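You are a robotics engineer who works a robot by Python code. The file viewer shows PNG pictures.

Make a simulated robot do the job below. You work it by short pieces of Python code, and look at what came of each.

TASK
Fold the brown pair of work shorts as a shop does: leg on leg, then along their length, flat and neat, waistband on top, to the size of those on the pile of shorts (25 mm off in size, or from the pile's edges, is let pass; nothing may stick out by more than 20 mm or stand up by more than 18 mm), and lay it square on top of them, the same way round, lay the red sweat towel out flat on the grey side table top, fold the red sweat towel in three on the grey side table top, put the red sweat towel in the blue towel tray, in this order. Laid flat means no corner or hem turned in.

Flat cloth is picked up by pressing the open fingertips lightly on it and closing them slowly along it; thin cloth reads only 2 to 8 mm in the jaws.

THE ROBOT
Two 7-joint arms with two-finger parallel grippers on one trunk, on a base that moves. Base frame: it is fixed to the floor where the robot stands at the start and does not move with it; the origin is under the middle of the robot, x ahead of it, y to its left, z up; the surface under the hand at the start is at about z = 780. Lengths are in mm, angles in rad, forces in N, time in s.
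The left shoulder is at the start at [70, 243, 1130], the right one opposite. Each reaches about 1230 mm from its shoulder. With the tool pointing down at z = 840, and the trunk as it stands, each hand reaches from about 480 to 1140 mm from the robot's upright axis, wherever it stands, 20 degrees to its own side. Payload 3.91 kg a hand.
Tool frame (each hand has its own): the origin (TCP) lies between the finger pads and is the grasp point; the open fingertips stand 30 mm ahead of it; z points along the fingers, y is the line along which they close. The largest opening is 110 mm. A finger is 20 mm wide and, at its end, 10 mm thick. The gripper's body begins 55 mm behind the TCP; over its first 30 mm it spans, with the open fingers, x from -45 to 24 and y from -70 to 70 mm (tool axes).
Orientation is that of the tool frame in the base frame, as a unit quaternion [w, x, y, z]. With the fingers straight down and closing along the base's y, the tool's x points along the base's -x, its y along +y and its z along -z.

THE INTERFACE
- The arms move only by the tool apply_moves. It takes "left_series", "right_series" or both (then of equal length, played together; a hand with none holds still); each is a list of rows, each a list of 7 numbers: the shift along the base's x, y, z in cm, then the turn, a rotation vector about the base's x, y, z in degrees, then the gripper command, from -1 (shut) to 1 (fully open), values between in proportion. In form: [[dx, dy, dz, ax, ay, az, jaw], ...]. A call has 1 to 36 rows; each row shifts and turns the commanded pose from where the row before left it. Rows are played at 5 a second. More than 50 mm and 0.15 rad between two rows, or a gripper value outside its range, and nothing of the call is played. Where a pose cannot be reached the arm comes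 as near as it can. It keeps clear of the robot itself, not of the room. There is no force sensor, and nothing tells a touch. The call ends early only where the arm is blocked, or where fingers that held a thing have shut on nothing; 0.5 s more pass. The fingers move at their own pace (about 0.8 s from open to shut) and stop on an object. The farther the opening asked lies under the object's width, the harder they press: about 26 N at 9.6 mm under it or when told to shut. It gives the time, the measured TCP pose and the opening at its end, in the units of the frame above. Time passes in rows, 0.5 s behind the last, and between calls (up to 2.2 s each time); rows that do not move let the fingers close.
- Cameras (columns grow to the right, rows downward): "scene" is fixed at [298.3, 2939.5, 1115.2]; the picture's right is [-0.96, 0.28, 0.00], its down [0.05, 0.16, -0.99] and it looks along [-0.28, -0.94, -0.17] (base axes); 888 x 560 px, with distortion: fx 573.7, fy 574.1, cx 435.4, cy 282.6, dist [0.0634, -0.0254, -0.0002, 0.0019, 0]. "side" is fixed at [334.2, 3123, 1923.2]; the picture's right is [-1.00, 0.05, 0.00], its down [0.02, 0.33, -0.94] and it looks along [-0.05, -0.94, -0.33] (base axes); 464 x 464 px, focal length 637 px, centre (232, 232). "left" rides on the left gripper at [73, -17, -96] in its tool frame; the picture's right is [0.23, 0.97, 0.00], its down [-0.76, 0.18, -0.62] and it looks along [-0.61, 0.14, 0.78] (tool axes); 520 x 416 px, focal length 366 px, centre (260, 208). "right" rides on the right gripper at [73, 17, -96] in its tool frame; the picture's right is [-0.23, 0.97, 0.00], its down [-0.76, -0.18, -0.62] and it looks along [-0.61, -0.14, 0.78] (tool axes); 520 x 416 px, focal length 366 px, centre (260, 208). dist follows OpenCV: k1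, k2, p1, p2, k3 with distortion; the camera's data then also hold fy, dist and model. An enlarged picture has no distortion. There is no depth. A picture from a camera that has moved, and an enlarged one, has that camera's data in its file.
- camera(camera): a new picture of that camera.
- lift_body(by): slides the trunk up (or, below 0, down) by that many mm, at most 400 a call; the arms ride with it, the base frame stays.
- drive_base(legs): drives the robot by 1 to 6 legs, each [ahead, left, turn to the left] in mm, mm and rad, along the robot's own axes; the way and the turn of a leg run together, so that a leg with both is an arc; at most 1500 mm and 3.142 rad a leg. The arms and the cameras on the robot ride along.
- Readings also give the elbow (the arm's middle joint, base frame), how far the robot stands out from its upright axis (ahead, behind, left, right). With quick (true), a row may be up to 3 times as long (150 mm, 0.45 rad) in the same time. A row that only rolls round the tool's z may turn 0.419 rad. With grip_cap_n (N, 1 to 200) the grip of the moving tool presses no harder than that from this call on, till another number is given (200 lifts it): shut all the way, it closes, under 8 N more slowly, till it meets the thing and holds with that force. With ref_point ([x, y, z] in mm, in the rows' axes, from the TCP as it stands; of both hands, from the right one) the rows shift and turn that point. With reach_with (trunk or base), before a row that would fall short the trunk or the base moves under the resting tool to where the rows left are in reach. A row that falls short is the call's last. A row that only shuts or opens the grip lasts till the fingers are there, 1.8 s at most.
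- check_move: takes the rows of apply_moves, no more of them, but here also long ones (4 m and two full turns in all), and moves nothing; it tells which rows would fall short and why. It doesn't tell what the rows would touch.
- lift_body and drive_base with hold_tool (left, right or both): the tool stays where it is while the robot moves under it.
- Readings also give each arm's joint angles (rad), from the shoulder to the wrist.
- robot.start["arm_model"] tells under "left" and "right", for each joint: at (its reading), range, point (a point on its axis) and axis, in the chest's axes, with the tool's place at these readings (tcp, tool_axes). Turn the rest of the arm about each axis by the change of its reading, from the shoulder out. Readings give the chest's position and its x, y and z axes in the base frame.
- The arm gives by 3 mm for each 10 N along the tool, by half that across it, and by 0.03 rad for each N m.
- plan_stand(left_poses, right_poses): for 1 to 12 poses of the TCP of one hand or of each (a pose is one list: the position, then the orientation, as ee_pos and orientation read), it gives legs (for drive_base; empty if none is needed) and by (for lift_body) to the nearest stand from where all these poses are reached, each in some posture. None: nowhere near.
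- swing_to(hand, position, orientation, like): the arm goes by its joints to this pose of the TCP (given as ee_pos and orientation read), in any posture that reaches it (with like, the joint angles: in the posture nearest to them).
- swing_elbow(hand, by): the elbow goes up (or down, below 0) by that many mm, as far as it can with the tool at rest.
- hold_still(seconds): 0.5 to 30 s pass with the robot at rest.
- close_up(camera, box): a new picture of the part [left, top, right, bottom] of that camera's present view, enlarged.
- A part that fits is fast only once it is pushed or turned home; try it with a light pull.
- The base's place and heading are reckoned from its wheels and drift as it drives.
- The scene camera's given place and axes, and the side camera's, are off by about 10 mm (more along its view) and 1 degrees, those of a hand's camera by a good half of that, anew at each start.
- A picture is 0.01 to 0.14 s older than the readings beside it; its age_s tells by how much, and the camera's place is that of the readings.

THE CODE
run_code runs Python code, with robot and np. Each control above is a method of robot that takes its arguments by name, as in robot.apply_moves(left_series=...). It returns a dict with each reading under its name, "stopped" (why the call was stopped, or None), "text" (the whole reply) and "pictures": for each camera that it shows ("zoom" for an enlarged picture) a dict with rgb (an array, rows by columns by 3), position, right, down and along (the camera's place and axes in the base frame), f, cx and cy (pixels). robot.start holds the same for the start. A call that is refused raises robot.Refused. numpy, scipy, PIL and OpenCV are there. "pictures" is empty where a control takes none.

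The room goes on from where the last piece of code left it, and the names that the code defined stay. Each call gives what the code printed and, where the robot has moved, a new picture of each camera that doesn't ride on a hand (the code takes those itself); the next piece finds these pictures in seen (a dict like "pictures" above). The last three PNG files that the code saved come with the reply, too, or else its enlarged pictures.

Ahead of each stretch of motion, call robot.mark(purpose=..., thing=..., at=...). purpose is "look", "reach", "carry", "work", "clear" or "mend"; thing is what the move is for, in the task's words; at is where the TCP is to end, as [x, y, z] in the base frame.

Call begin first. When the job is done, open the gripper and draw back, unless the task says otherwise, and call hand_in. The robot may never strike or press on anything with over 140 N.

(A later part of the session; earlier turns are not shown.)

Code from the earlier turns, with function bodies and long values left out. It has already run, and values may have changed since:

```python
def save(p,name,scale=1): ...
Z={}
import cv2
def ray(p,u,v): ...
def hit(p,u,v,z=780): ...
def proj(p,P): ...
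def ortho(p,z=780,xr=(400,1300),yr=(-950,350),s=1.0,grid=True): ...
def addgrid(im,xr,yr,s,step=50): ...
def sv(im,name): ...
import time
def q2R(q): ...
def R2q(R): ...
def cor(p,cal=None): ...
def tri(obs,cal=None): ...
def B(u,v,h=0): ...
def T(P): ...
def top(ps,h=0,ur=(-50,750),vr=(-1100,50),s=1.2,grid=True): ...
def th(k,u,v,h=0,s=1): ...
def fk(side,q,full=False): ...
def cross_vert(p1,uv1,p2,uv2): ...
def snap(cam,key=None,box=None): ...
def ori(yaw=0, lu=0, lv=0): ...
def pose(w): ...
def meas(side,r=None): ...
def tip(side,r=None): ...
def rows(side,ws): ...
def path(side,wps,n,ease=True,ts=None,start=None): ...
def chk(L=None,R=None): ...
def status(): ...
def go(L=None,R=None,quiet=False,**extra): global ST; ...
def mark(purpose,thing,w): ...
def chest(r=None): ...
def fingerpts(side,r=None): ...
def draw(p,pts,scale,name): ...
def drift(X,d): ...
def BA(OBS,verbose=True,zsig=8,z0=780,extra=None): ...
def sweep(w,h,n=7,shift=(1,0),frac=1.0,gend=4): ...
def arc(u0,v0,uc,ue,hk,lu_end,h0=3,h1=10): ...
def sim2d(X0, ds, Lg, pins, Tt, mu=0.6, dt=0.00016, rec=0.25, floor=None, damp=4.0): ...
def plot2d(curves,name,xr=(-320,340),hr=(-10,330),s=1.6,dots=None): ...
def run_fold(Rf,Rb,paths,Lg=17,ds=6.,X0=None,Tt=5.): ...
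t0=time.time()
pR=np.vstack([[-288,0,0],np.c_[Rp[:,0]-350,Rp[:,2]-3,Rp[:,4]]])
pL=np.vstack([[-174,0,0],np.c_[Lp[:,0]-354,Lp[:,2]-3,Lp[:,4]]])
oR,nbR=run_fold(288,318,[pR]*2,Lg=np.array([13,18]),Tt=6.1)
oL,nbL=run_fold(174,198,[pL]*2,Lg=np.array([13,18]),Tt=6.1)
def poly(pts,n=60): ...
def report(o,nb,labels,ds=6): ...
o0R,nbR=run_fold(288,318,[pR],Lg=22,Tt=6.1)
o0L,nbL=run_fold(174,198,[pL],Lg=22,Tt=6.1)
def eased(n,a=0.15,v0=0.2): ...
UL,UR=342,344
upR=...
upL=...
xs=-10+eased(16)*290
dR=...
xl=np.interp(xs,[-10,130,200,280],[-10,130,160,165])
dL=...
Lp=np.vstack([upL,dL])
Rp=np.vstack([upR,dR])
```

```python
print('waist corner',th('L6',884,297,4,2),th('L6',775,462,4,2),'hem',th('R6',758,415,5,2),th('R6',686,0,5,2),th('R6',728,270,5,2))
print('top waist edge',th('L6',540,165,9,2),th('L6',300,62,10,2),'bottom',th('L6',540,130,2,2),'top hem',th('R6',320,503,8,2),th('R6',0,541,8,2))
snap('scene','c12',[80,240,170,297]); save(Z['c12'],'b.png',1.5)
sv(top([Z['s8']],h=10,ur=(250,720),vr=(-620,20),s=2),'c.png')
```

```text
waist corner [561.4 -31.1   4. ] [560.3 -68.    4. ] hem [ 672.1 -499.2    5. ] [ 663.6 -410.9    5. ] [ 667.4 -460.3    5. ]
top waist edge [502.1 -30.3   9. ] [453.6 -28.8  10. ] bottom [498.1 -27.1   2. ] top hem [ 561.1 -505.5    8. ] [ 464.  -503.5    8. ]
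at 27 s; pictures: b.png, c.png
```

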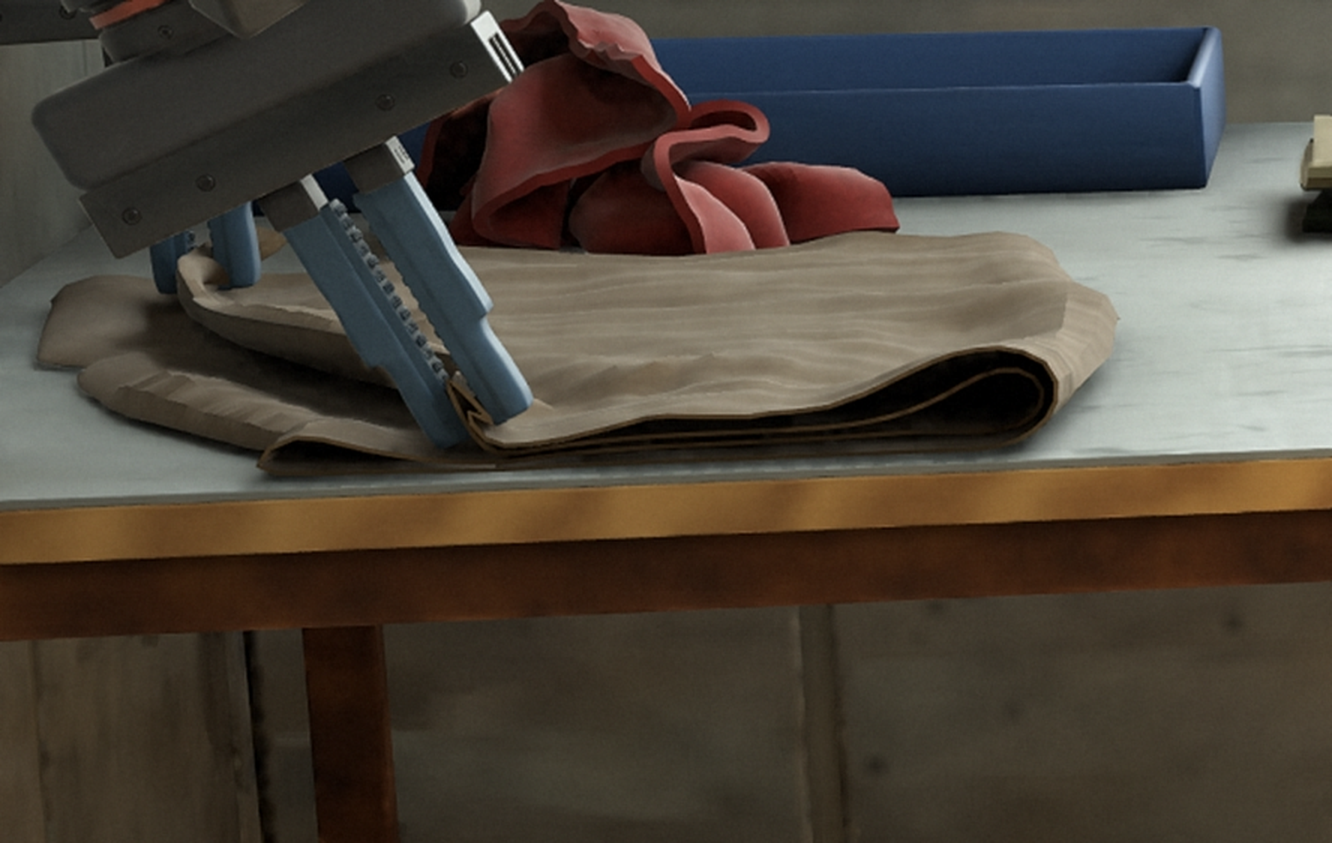

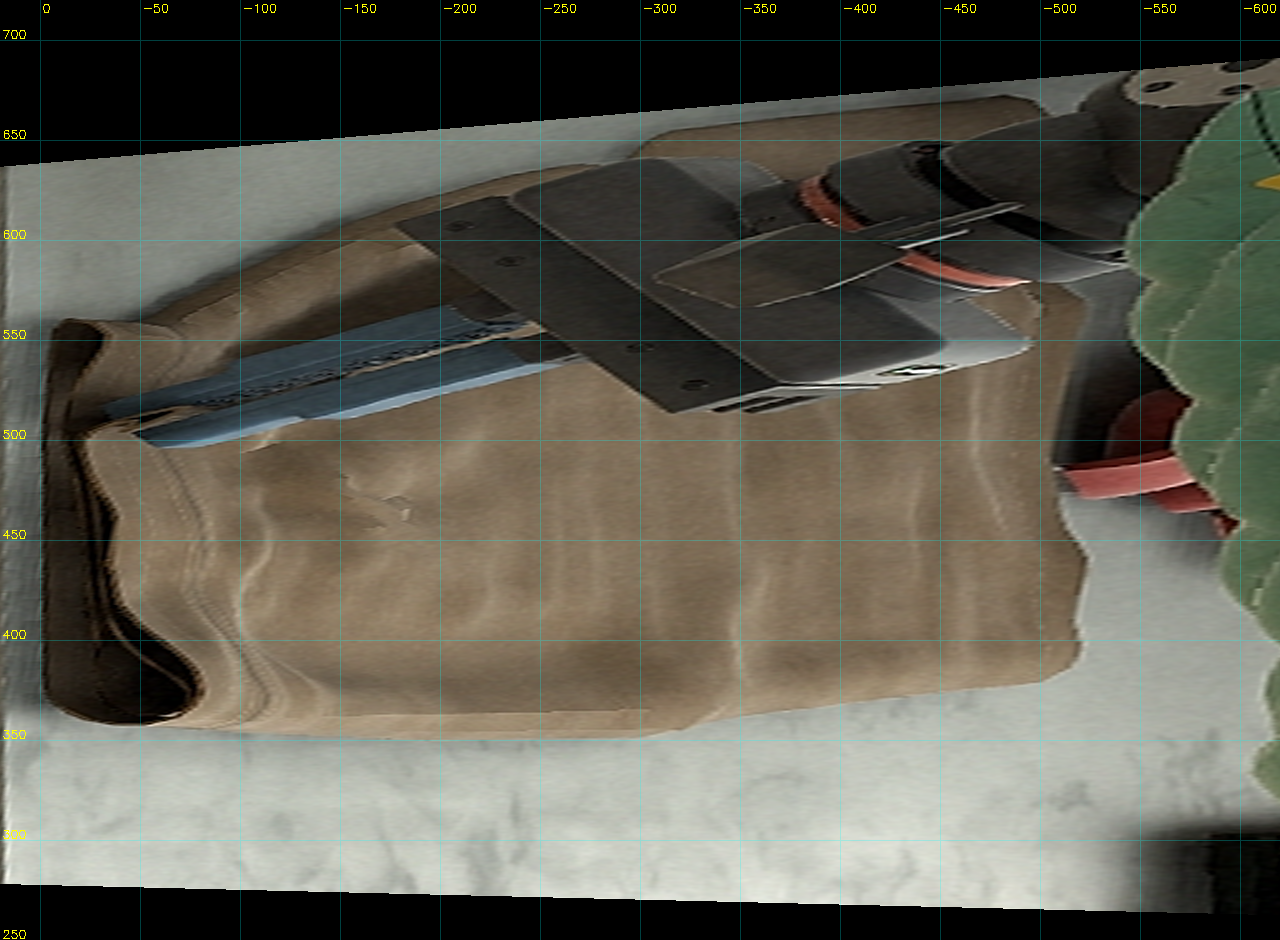

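```python
def sim2c(X0,ds,Lg,pins,Tt,nb,mu_t,mu_c,th_=3.,dt=1.6e-4,rec=0.25,damp=4.0):
    X=X0.copy(); Vl=np.zeros_like(X); g=9810.; K,N,_=X.shape; Bk=(np.asarray(Lg,float).reshape(-1,1)**3*g)/ds**2; EA=3e8*(ds/6)**2; out=[X.copy()]
    mu_t=np.reshape(mu_t,(-1,1)); mu_c=np.reshape(mu_c,(-1,1)); idx=np.arange(N)[None]; M=np.zeros((K,N))
    for it in range(int(Tt/dt)):
        E=X[:,1:]-X[:,:-1]; l=np.hypot(E[...,0],E[...,1]); t=E/l[...,None]
        if it%50==0:
            fw=(t[...,0]>0.2); first=np.where(fw.any(1),fw.argmax(1),N); topm=idx>first[:,None]
        dl=((Vl[:,1:]-Vl[:,:-1])*t).sum(-1)
        f=(EA*(l/ds-1)+EA/ds*0.6e-4*dl)[...,None]*t/ds
        M[:,1:-1]=Bk*np.arctan2(t[:,:-1,0]*t[:,1:,1]-t[:,:-1,1]*t[:,1:,0],(t[:,:-1]*t[:,1:]).sum(-1))
        sh=(M[:,:-1]-M[:,1:])/l; f[...,0]+=-t[...,1]*sh; f[...,1]+=t[...,0]*sh
        F=np.zeros_like(X); F[:,:-1]+=f; F[:,1:]-=f; F[...,1]-=g
        bm=(~topm)&(X[...,1]<0.3); nbm=np.maximum(bm.sum(1,keepdims=True),1); vb=(Vl[...,0]*bm).sum(1,keepdims=True)/nbm
        Vl+=dt*(F-damp*Vl)
        jn=np.maximum(0,np.minimum((topm*th_-X[...,1])/dt,50)-Vl[...,1]); jn[:,-2:]=0; Vl[...,1]+=jn
        jt=np.clip(Vl[...,0]-vb,-mu_c*jn,mu_c*jn)*topm; Vl[...,0]+=-jt+bm*jt.sum(1,keepdims=True)/nbm
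        jb=(jn*(~topm)+bm*(jn*topm).sum(1,keepdims=True)/nbm)*mu_t; Vl[...,0]-=np.clip(Vl[...,0],-jb,jb)
        if it%10==0:
            p=pins(it*dt); pv=(p[1]-X[:,p[0]])/(10*dt)
        Vl[:,p[0]]=pv; X+=dt*Vl
        if (it+1)%int(rec/dt)==0: out.append(X.copy())
    return np.array(out)
def run_fold2(Rf,Rb,paths,Lg,mu_t,mu_c,ds=6.,X0=None,Tt=5.,th_=3.):
    nb=int(round(Rb/ds)); nf=int(round(Rf/ds)); K=len(paths)
    if X0 is None:
        X0=np.zeros((K,nb+nf+2,2)); X0[...,0]=(nb-np.arange(nb+nf+2))*ds; X0[:,-1]=[-nf*ds,ds]
    tt=[np.linspace(0,Tt-0.7,len(p)) for p in paths]
    def pins(t):
        q=np.array([[np.interp(t,tt[k],paths[k][:,j]) for j in range(3)] for k in range(K)])
        a=np.radians(q[:,2]); return np.array([-2,-1]),np.stack([q[:,:2],q[:,:2]+ds*np.stack([-np.sin(a),np.cos(a)],1)],1)
    return sim2c(X0,ds,np.ones(K)*Lg,pins,Tt,nb,np.ones(K)*mu_t,np.ones(K)*mu_c,th_=th_),nb
pL2=np.vstack([pL[-1],np.c_[Lp[:,0]-354,Lp[:,2]-3,Lp[:,4]]]); pR2=np.vstack([pR[-1],np.c_[Rp[:,0]-350,Rp[:,2]-3,Rp[:,4]]])
mus=[(0.25,0.6),(0.3,0.8),(0.35,1.0),(0.4,0.8),(0.3,0.5),(0.5,1.0)]
mt,mc=np.array(mus).T; SS={}
for nm,R_,Rb,p1,p2 in(('L',174,198,pL,pL2),('R',288,318,pR,pR2)):
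    o1,nb=run_fold2(R_,Rb,[p1]*6,24,mt,mc,Tt=6.1); report(o1,nb,[(nm,1,m) for m in mus])
    o2,nb=run_fold2(R_,Rb,[p2]*6,24,mt,mc,X0=o1[-1],Tt=6.5); report(o2,nb,[(nm,2,m) for m in mus]); SS[nm]=(o2,nb,p2)
```

```text
('L', 1, (0.25, 0.6)) extreme 15.8  top-minus-bottom 36.8  bottom shift -10.5 loop h 22.0 | max x 175.9
('L', 1, (0.3, 0.8)) extreme 15.9  top-minus-bottom 33.8  bottom shift -8.6 loop h 21.9 | max x 175.5
('L', 1, (0.35, 1.0)) extreme 16.1  top-minus-bottom 31.3  bottom shift -7.1 loop h 21.7 | max x 175.2
('L', 1, (0.4, 0.8)) extreme 17.1  top-minus-bottom 30.8  bottom shift -5.8 loop h 21.7 | max x 175.5
('L', 1, (0.3, 0.5)) extreme 17.0  top-minus-bottom 35.8  bottom shift -8.6 loop h 22.0 | max x 176.3
('L', 1, (0.5, 1.0)) extreme 17.9  top-minus-bottom 28.0  bottom shift -3.9 loop h 21.7 | max x 175.2
('L', 2, (0.25, 0.6)) extreme -7.4  top-minus-bottom -10.3  bottom shift -10.2 loop h 21.9 | max x 155.5
('L', 2, (0.3, 0.8)) extreme -6.3  top-minus-bottom -13.4  bottom shift -7.2 loop h 21.9 | max x 155.5
('L', 2, (0.35, 1.0)) extreme -5.4  top-minus-bottom -15.4  bottom shift -5.2 loop h 21.8 | max x 155.5
('L', 2, (0.4, 0.8)) extreme -5.7  top-minus-bottom -14.8  bottom shift -5.8 loop h 21.8 | max x 155.5
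('L', 2, (0.3, 0.5)) extreme -6.8  top-minus-bottom -11.9  bottom shift -8.6 loop h 22.0 | max x 155.5
('L', 2, (0.5, 1.0)) extreme -4.8  top-minus-bottom -16.8  bottom shift -3.9 loop h 21.7 | max x 155.5
('R', 1, (0.25, 0.6)) extreme 21.5  top-minus-bottom 77.1  bottom shift -24.7 loop h 21.8 | max x 301.7
('R', 1, (0.3, 0.8)) extreme 22.0  top-minus-bottom 70.1  bottom shift -20.6 loop h 21.9 | max x 300.3
('R', 1, (0.35, 1.0)) extreme 22.8  top-minus-bottom 64.7  bottom shift -17.2 loop h 21.8 | max x 299.4
('R', 1, (0.4, 0.8)) extreme 25.8  top-minus-bottom 65.2  bottom shift -14.5 loop h 21.8 | max x 300.8
('R', 1, (0.3, 0.5)) extreme 25.4  top-minus-bottom 76.4  bottom shift -20.6 loop h 21.8 | max x 303.9
('R', 1, (0.5, 1.0)) extreme 26.7  top-minus-bottom 59.3  bottom shift -10.6 loop h 22.0 | max x 299.9
('R', 2, (0.25, 0.6)) extreme -9.1  top-minus-bottom 5.9  bottom shift -19.6 loop h 21.8 | max x 274.3
('R', 2, (0.3, 0.8)) extreme -6.1  top-minus-bottom 0.1  bottom shift -14.0 loop h 22.0 | max x 274.3
('R', 2, (0.35, 1.0)) extreme -4.5  top-minus-bottom -4.1  bottom shift -9.9 loop h 21.8 | max x 274.3
('R', 2, (0.4, 0.8)) extreme -6.2  top-minus-bottom 0.4  bottom shift -14.3 loop h 22.0 | max x 274.3
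('R', 2, (0.3, 0.5)) extreme -9.8  top-minus-bottom 6.8  bottom shift -20.5 loop h 21.5 | max x 274.3
('R', 2, (0.5, 1.0)) extreme -4.8  top-minus-bottom -3.7  bottom shift -10.3 loop h 21.7 | max x 274.3
at 27 s; pictures: none, as the robot has not moved
```

```python
o2,nb,p2=SS['L']; x0,h0,a0=p2[-1]
c=[[[x0,h0,a0],[x0+18,h0+3,a0]],
   [[x0,h0,a0],[x0+5,h0+30,a0],[x0+18,h0+3,a0]],
   [[x0,h0,a0],[x0-15,h0+50,a0],[x0+8,h0+25,a0],[x0+18,h0+3,a0]],
   [[x0,h0,a0],[x0-35,h0+75,a0],[x0+8,h0+25,a0],[x0+18,h0+3,a0]],
   [[x0,h0,a0],[x0-5,h0+50,a0],[x0+14,h0+25,a0],[x0+18,h0+3,a0]]]
report(o2[:,2:3],nb,['before'])
for m in((0.25,1.0),(0.35,0.8)):
    o,_=run_fold2(174,198,[poly(k) for k in c],24,m[0],m[1],X0=np.repeat(o2[-1,2:3],len(c),0),Tt=2.6); report(o,nb,[(m,i) for i in range(len(c))])
```

```text
before extreme -5.4  top-minus-bottom -15.4  bottom shift -5.2 loop h 21.8 | max x 155.5
((0.25, 1.0), 0) extreme 13.5  top-minus-bottom -15.4  bottom shift 13.8 loop h 21.8 | max x 173.5
((0.25, 1.0), 1) extreme 6.2  top-minus-bottom -0.5  bottom shift -1.2 loop h 22.0 | max x 173.5
((0.25, 1.0), 2) extreme 5.0  top-minus-bottom 2.7  bottom shift -4.3 loop h 21.8 | max x 173.5
((0.25, 1.0), 3) extreme 4.9  top-minus-bottom 2.8  bottom shift -4.4 loop h 21.9 | max x 173.5
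((0.25, 1.0), 4) extreme 3.7  top-minus-bottom 5.8  bottom shift -6.8 loop h 21.8 | max x 173.5
((0.35, 0.8), 0) extreme 4.4  top-minus-bottom 3.5  bottom shift -5.2 loop h 21.8 | max x 173.5
((0.35, 0.8), 1) extreme 4.4  top-minus-bottom 3.5  bottom shift -5.2 loop h 21.8 | max x 173.5
((0.35, 0.8), 2) extreme 4.4  top-minus-bottom 3.5  bottom shift -5.2 loop h 21.8 | max x 173.5
((0.35, 0.8), 3) extreme 4.4  top-minus-bottom 3.5  bottom shift -5.2 loop h 21.8 | max x 173.5
((0.35, 0.8), 4) extreme 3.3  top-minus-bottom 6.6  bottom shift -7.5 loop h 21.7 | max x 173.5
at 27 s; pictures: none, as the robot has not moved
```

```python
Lp=path('left',[[500,-54,50,-90,-25,0,0],[517,-54,34,-90,-25,0,0],[523,-54,14,-90,-25,0,0]],7)
Rp=path('right',[[612,-462,52,-90,0,0,0],[626,-462,32,-90,0,0,0],[631,-462,11,-90,0,0,0]],7)
mark('mend','brown work shorts',Rp[-1]); go(Lp,Rp)
snap('left','L7'); snap('right','R7'); snap('scene','c13',[80,240,170,297])
save(Z['L7'],'a.png',2); save(Z['R7'],'b.png',2); save(Z['c13'],'c.png',1.5)
```

```text
left tip [522.3 -53.8  14.9] err [-0.8  0.1  0.9] rot [ 0.2 -0.2  0.1] gap 4.4 elbow [175. 174. 356.] q [1.36, 0.356, -1.667, 0.911, 1.738, -1.674, -1.019]
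right tip [ 631.2 -462.2   11. ] err [ 0.4 -0.3  0. ] rot [ 0.1  0.2 -0.2] gap 5.8 elbow [ 177. -644.  393.] q [1.442, 0.403, -1.827, 0.867, -1.463, 1.251, -1.101]
t 29.1 stopped None chest z 1248.7
at 30 s; pictures: scene, side, a.png, b.png, c.png
```

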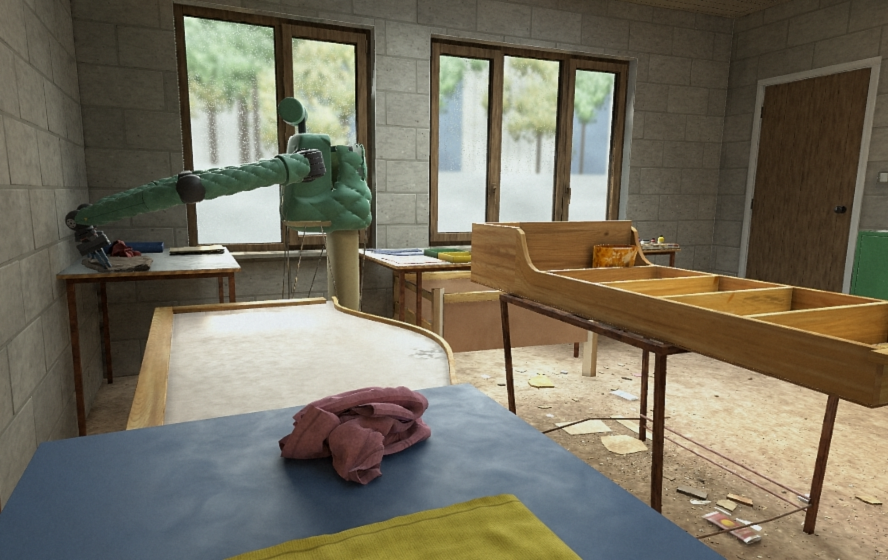

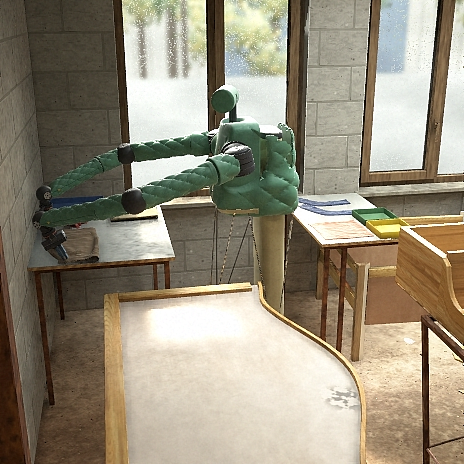

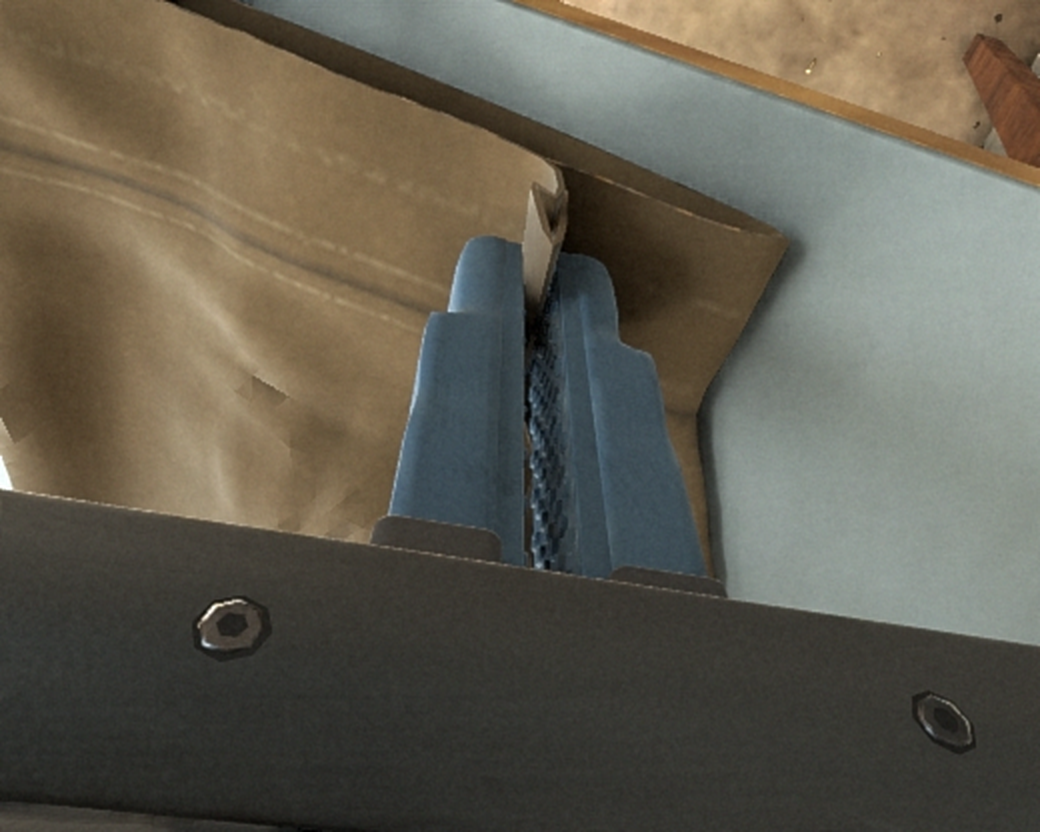

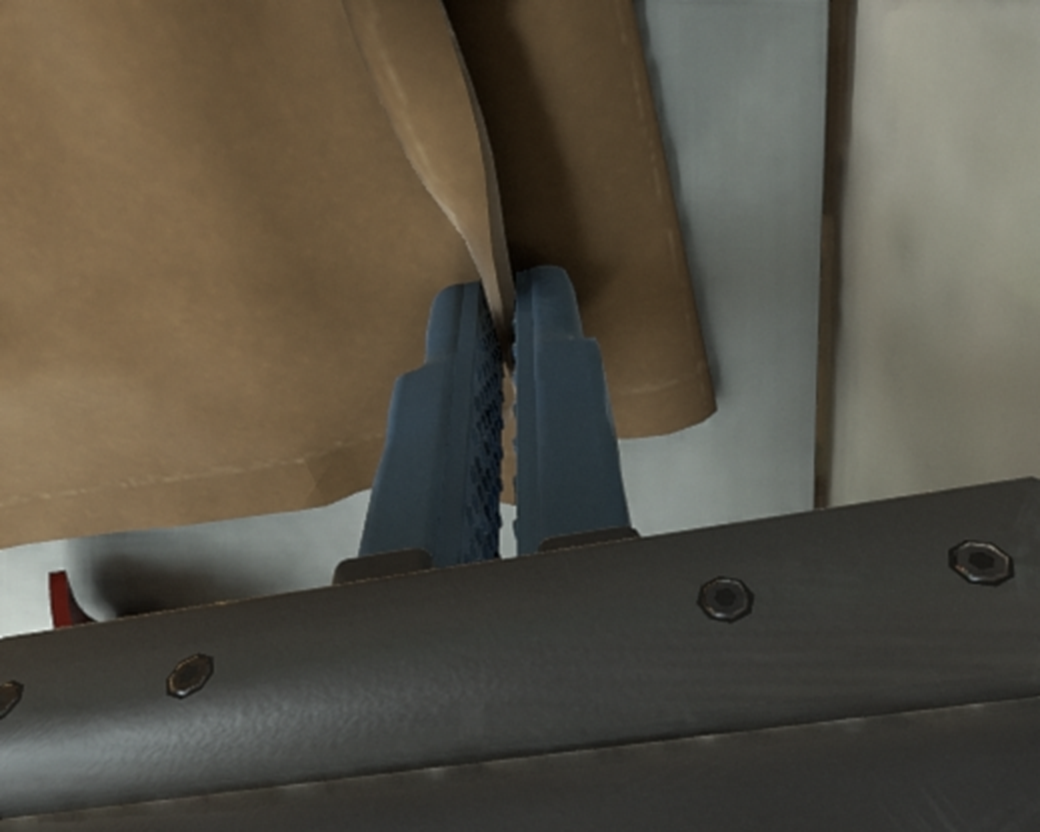

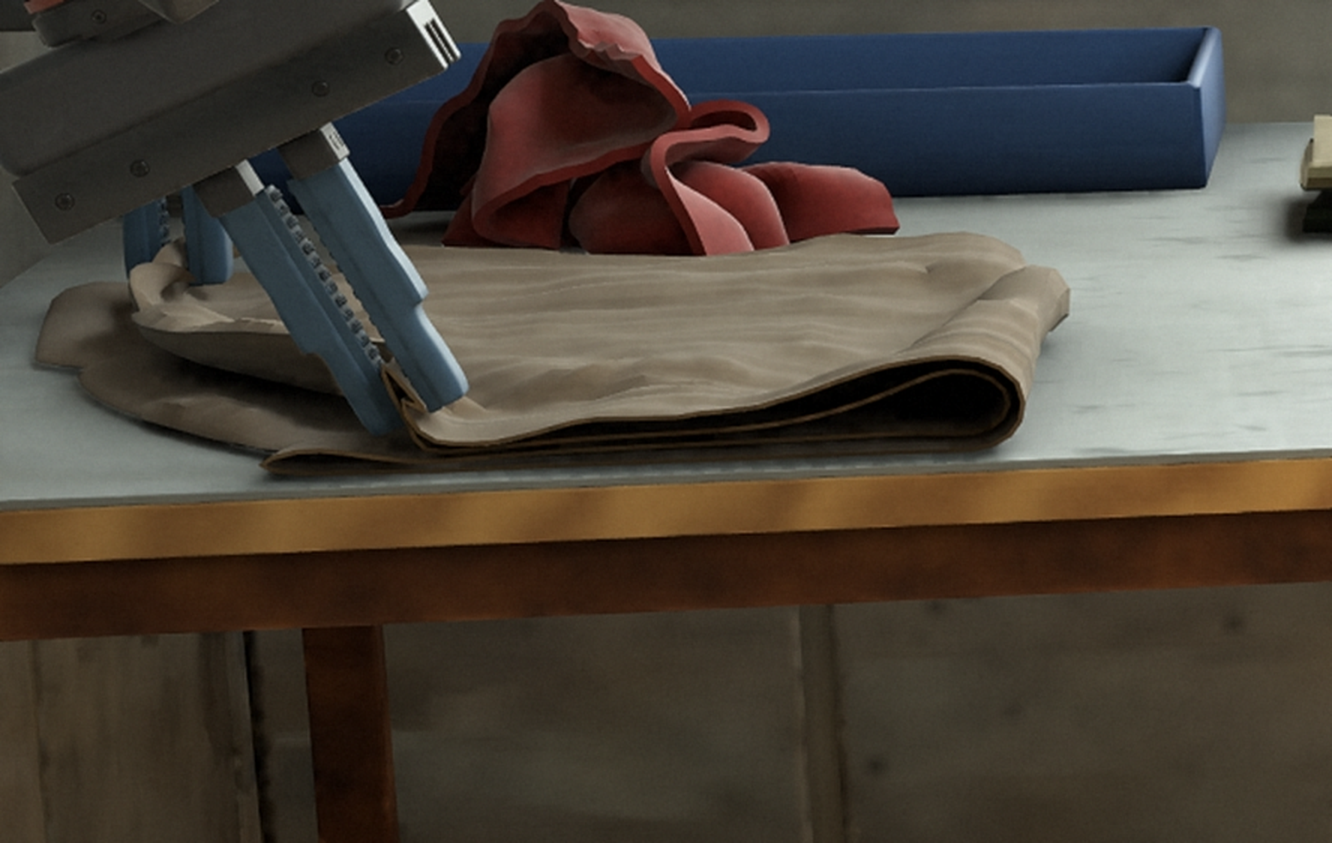

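```python
Lp=np.array([[523,-54,17,-90,-25,0,18],[523,-54,21,-90,-25,0,36],[524,-54,25,-90,-24,0,50],[526,-54,33,-90,-22,0,56],[528,-54,48,-90,-18,0,60],[528,-54,70,-90,-13,0,64],[524,-54,95,-90,-8,0,68],[520,-54,115,-90,-3,0,70],[518,-54,125,-90,0,0,70]],float)
Rp=np.array([[631,-462,11,-90,0,0,18],[631,-462,12,-90,0,0,36],[631,-462,14,-90,0,0,50],[631,-462,22,-90,0,0,56],[631,-462,40,-90,0,0,60],[628,-460,65,-90,0,0,64],[622,-456,92,-90,0,0,68],[615,-452,114,-90,0,0,70],[612,-450,125,-90,0,0,70]],float)
mark('clear','brown work shorts',Rp[-1]); go(Lp,Rp)
snap('left','L8'); snap('right','R8'); snap('side','s9',[35,200,113,278])
save(Z['L8'],'a.png',2); save(Z['R8'],'b.png',2); save(Z['s9'],'c.png',2)
```

```text
left tip [517.4 -53.1 124.7] err [-0.5  1.  -0.3] rot [-0.2  0.1  0. ] gap 68.3 elbow [139. 284. 429.] q [1.496, 0.576, -1.665, 1.393, 1.527, -1.417, -0.75]
right tip [ 612.6 -450.   124. ] err [ 0.7 -0.1 -1. ] rot [-0.   0.2 -0.2] gap 70.7 elbow [ 168. -682.  462.] q [1.578, 0.478, -1.833, 1.059, -1.443, 1.34, -0.998]
t 32.2 stopped None chest z 1248.4
at 32 s; pictures: scene, side, a.png, b.png, c.png
```

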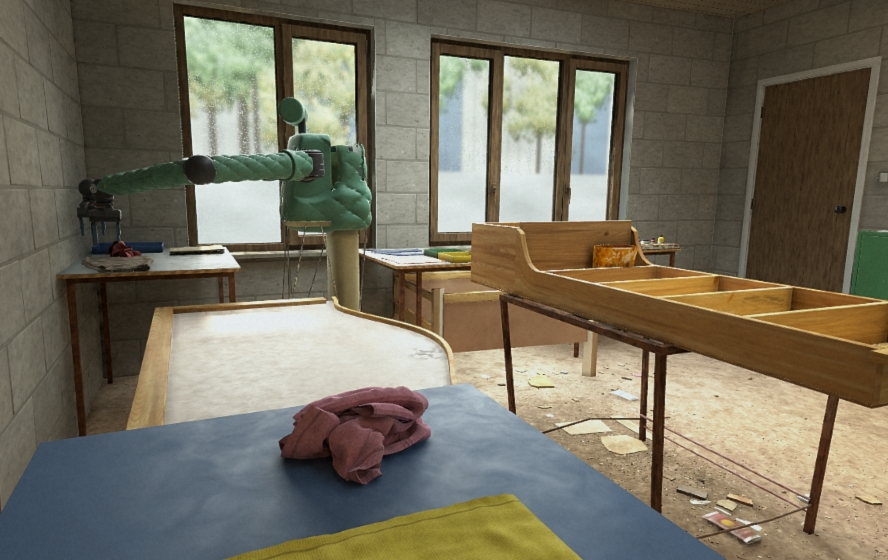

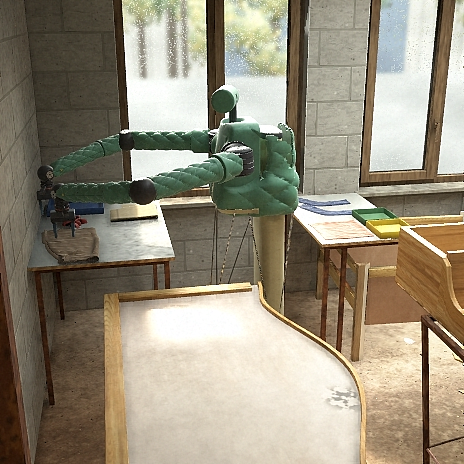

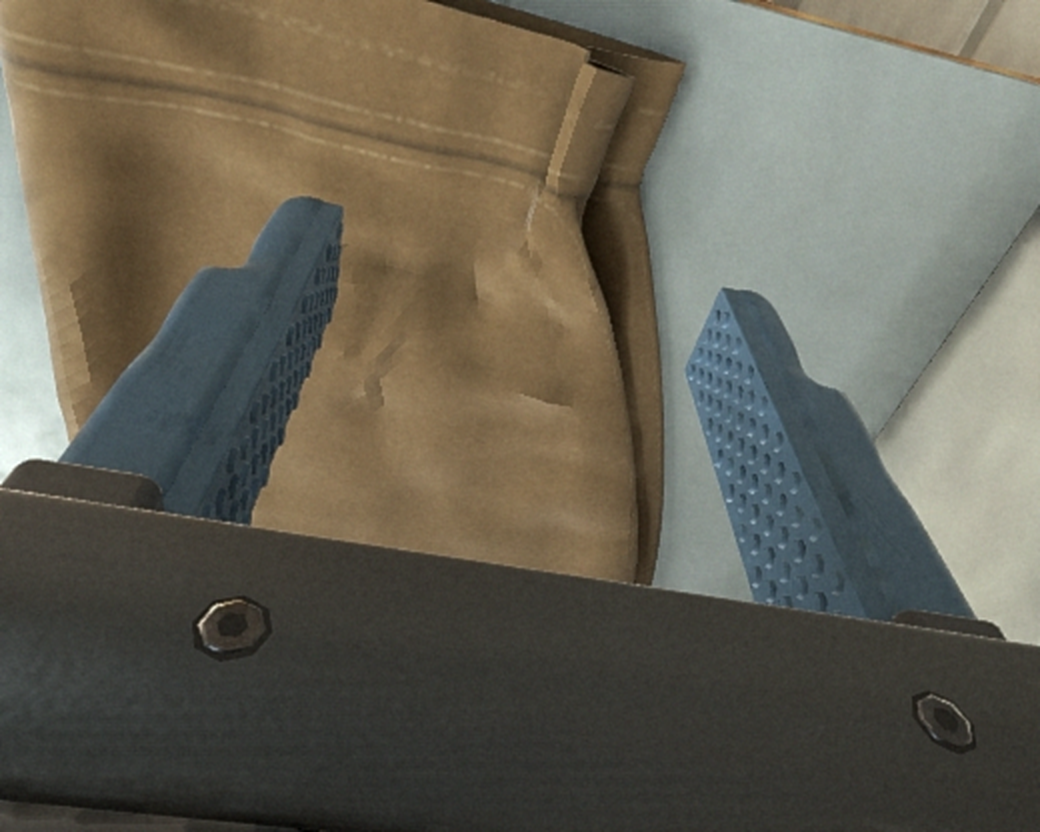

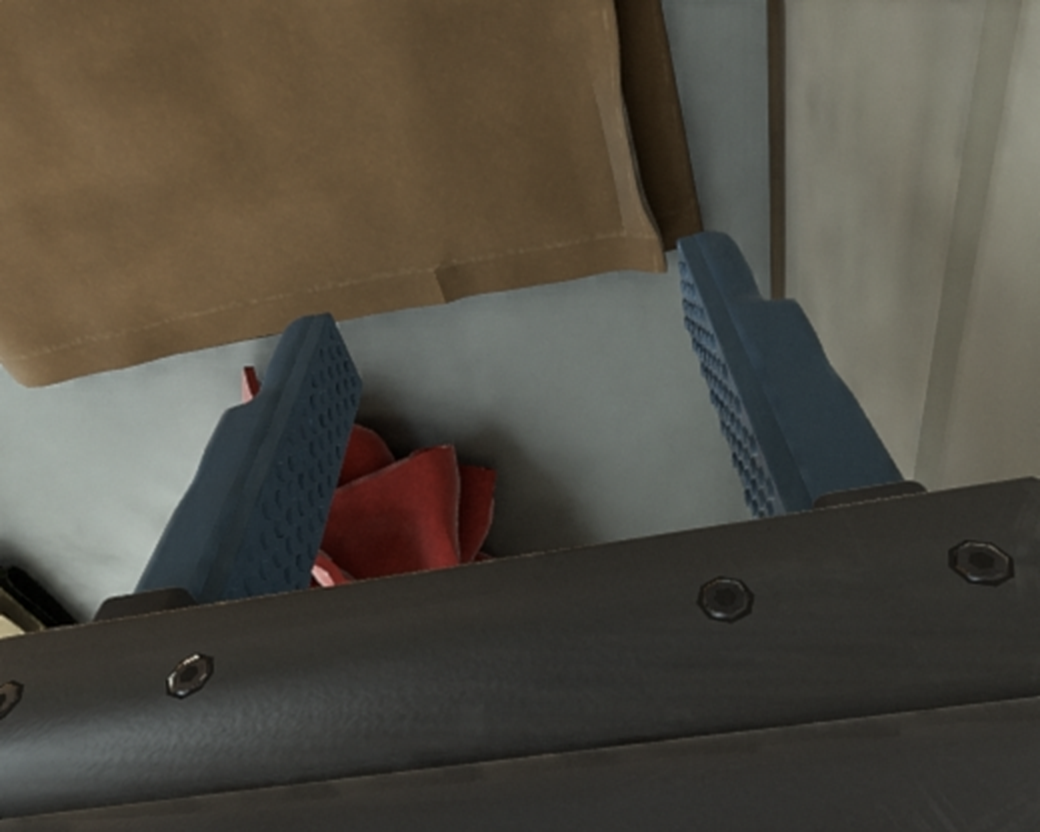

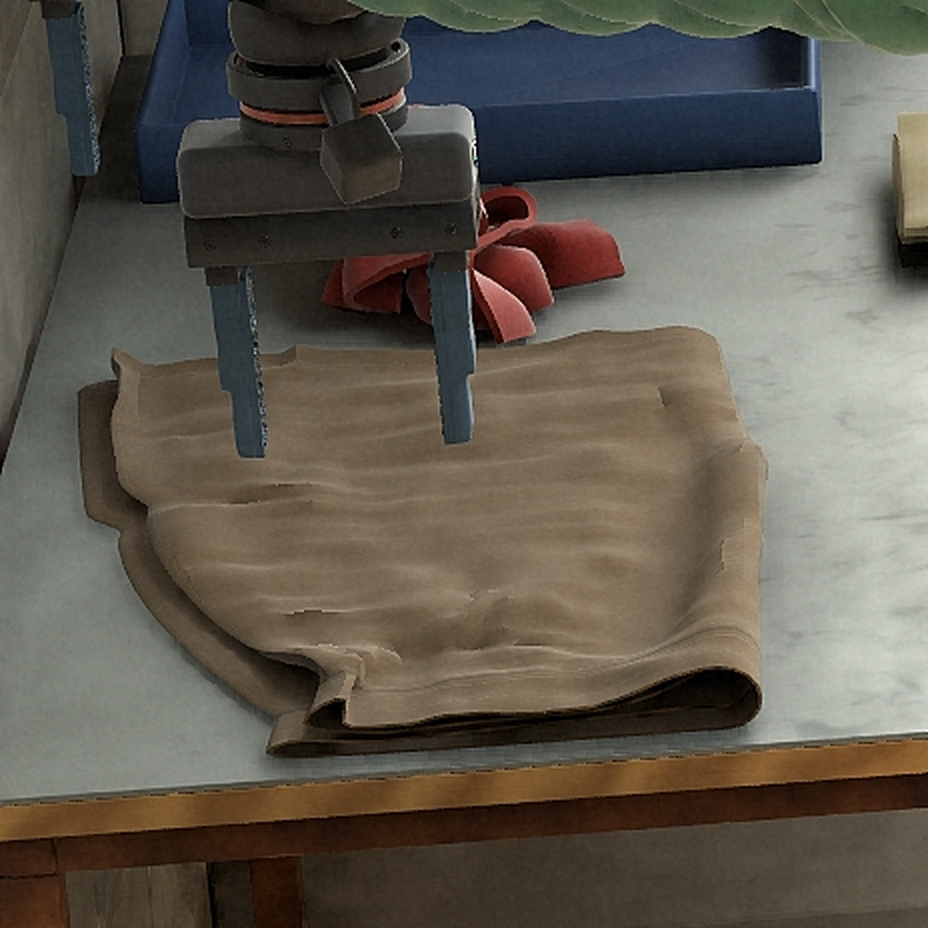

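```python
snap('scene','c14',[75,240,165,297]); snap('left','L8z',[230,0,390,128])
save(Z['c14'],'a.png',1.5); save(Z['L8z'],'b.png',2)
sv(top([Z['R8'],Z['L8']],h=10,ur=(330,720),vr=(-620,20),s=2),'c.png')
```

```text
at 32 s; pictures: a.png, b.png, c.png
```

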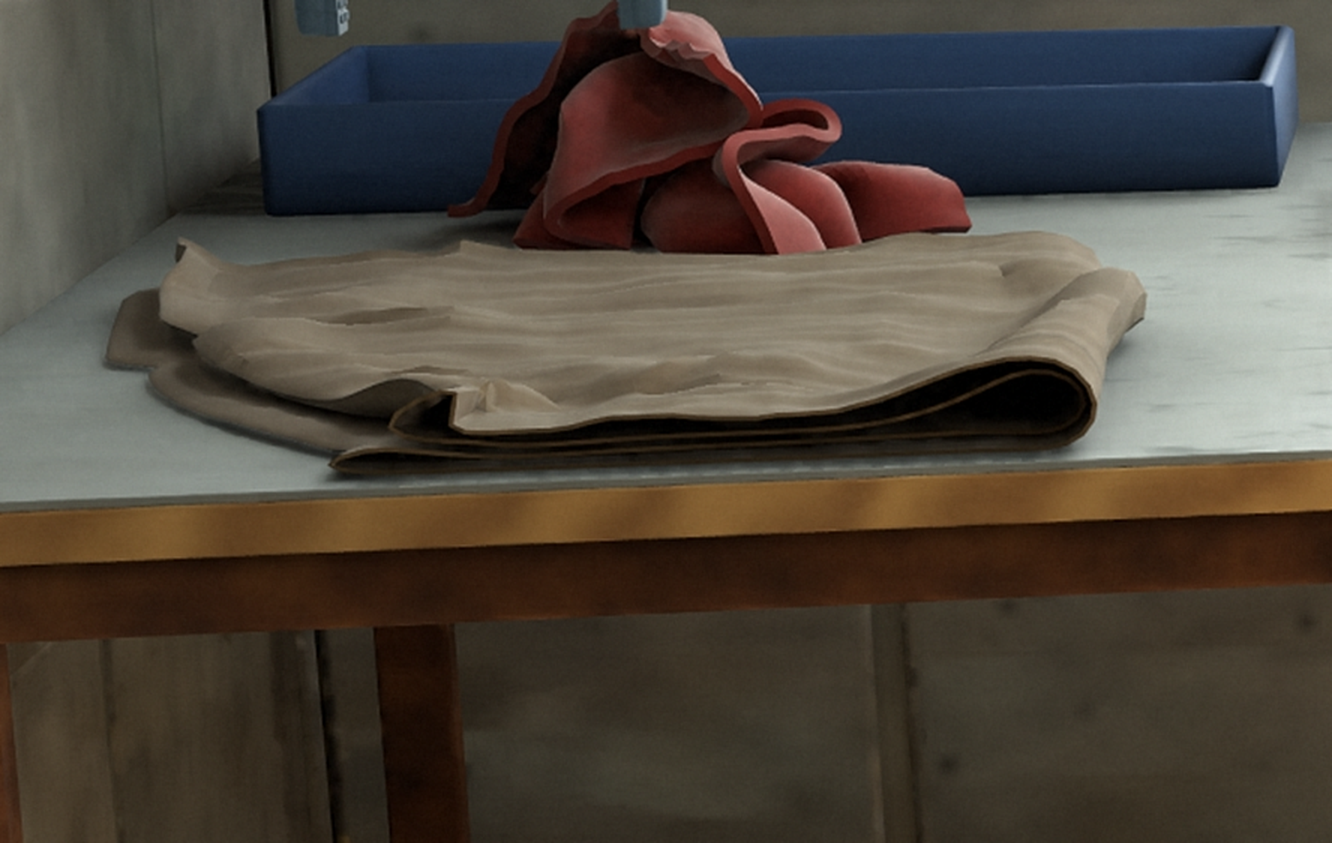

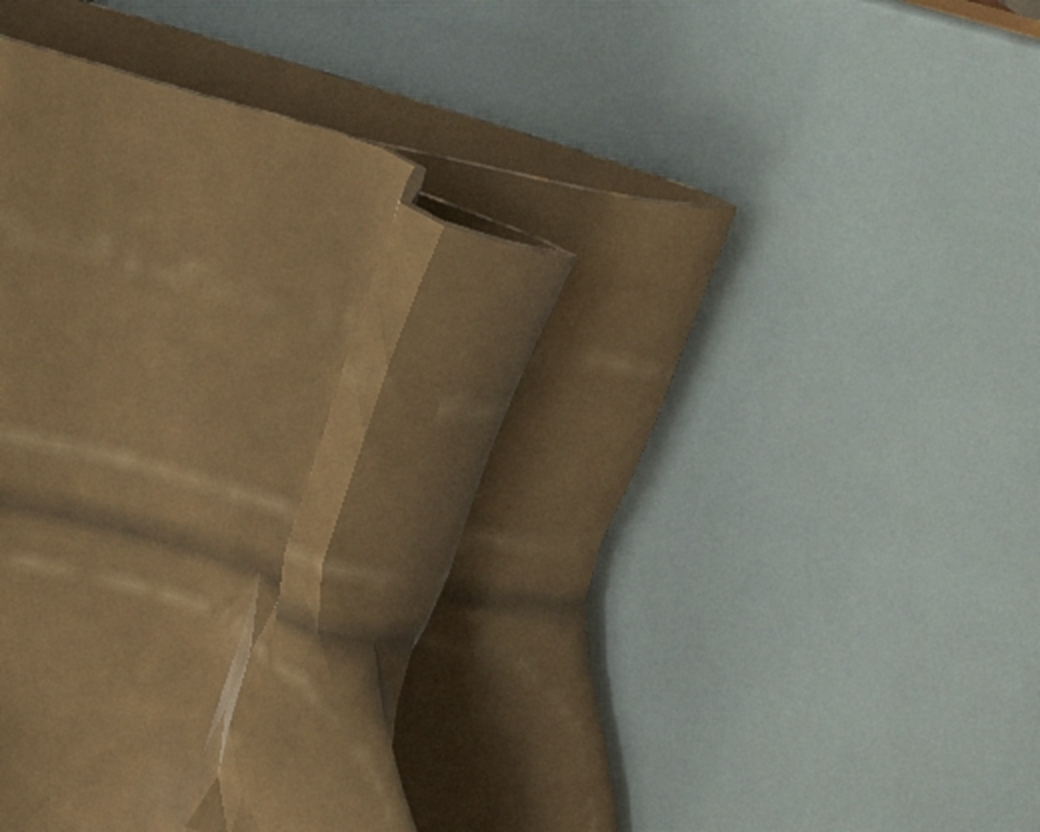

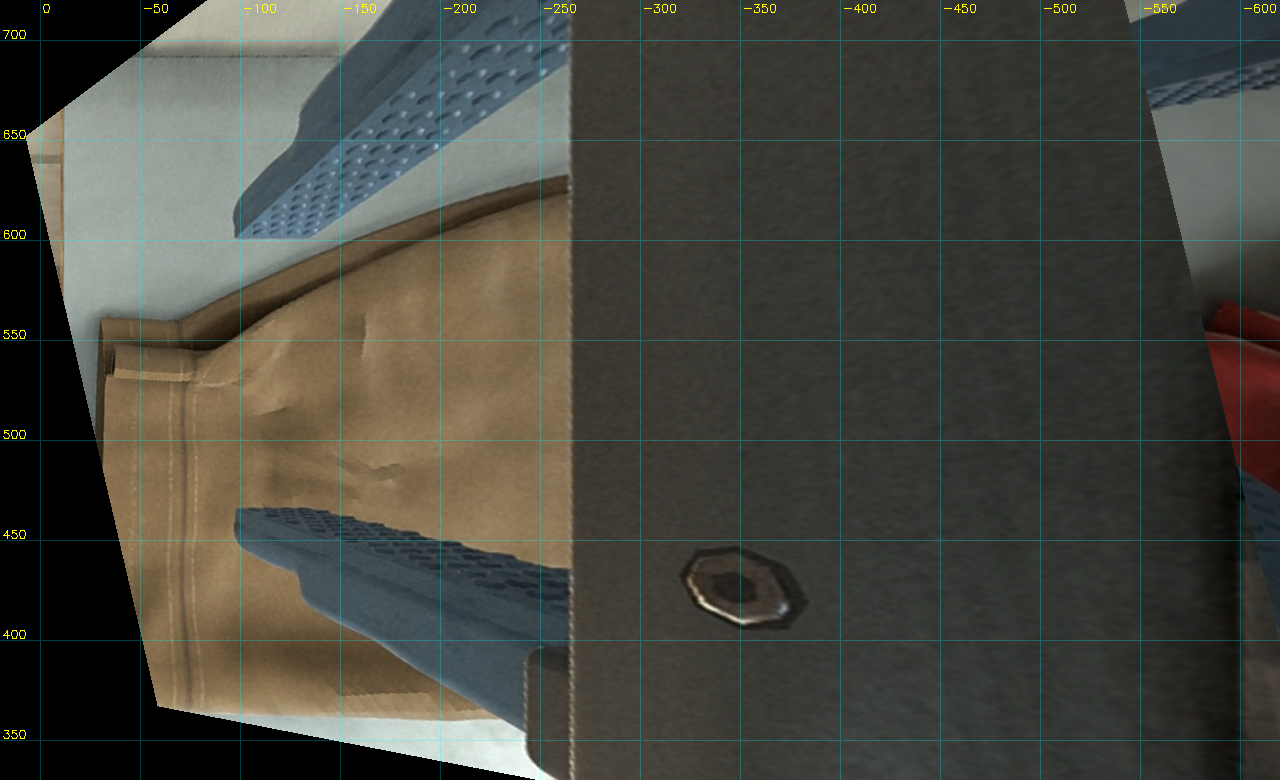

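```python
Lp=np.vstack([path('left',[[538,-57,50,0,0,0,14]],13),[[538,-57,30,0,0,0,14],[538,-57,14,0,0,0,14],[538,-57,6,0,0,0,14],[538,-57,3.5,0,0,0,14],[538,-57,3.5,0,0,0,14]]])
Rp=path('right',[[600,-330,140,0,10,0,70]],18)
if chk(Lp,Rp):
    mark('work','brown work shorts',Lp[-1]); go(Lp,Rp)
    snap('scene','c15',[75,240,165,297])
    Lp=path('left',[[532,-58,40,0,0,0,14],[450,-70,70,0,0,0,40],[376,-80,60,0,0,0,60]],8)
    go(Lp)
    snap('scene','c16',[75,240,165,297]); snap('right','R9')
    save(Z['c15'],'a.png',1.5); save(Z['c16'],'b.png',1.5); save(Z['R9'],'c.png',2)
```

```text
left_series 18 max step mm 20.0 deg 8.2
right_series 18 max step mm 7.6 deg 5.7
every row is in reach
left tip [537.4 -55.4   7.9] err [-0.7  1.7  4.4] rot [-0.2 -0.2 -0.2] gap 13.3 elbow [148. 249. 365.] q [1.367, 0.504, -1.674, 1.239, 1.457, -1.309, 0.75]
right tip [ 600.  -329.5  139.6] err [-0.1  0.6 -0.4] rot [-0.3 -0.1 -0. ] gap 70.7 elbow [ 180. -650.  473.] q [1.6, 0.415, -1.829, 1.222, -1.604, 1.223, -2.307]
t 36.8 stopped None chest z 1248.5
left tip [375.2 -79.8  60.4] err [-0.9  0.2  0.4] rot [ 0.  -0.1 -0.2] gap 60.5 elbow [103. 334. 397.] q [1.417, 0.686, -1.703, 1.752, 1.396, -1.361, 1.084]
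right tip [ 600.1 -330.1  139.5] err [ 0.1  0.1 -0.5] rot [-0.3 -0.1 -0. ] gap 70.7 elbow [ 180. -651.  474.] q [1.599, 0.417, -1.831, 1.223, -1.604, 1.222, -2.307]
t 39.8 stopped None chest z 1249.5
at 40 s; pictures: scene, side, a.png, b.png, c.png
```

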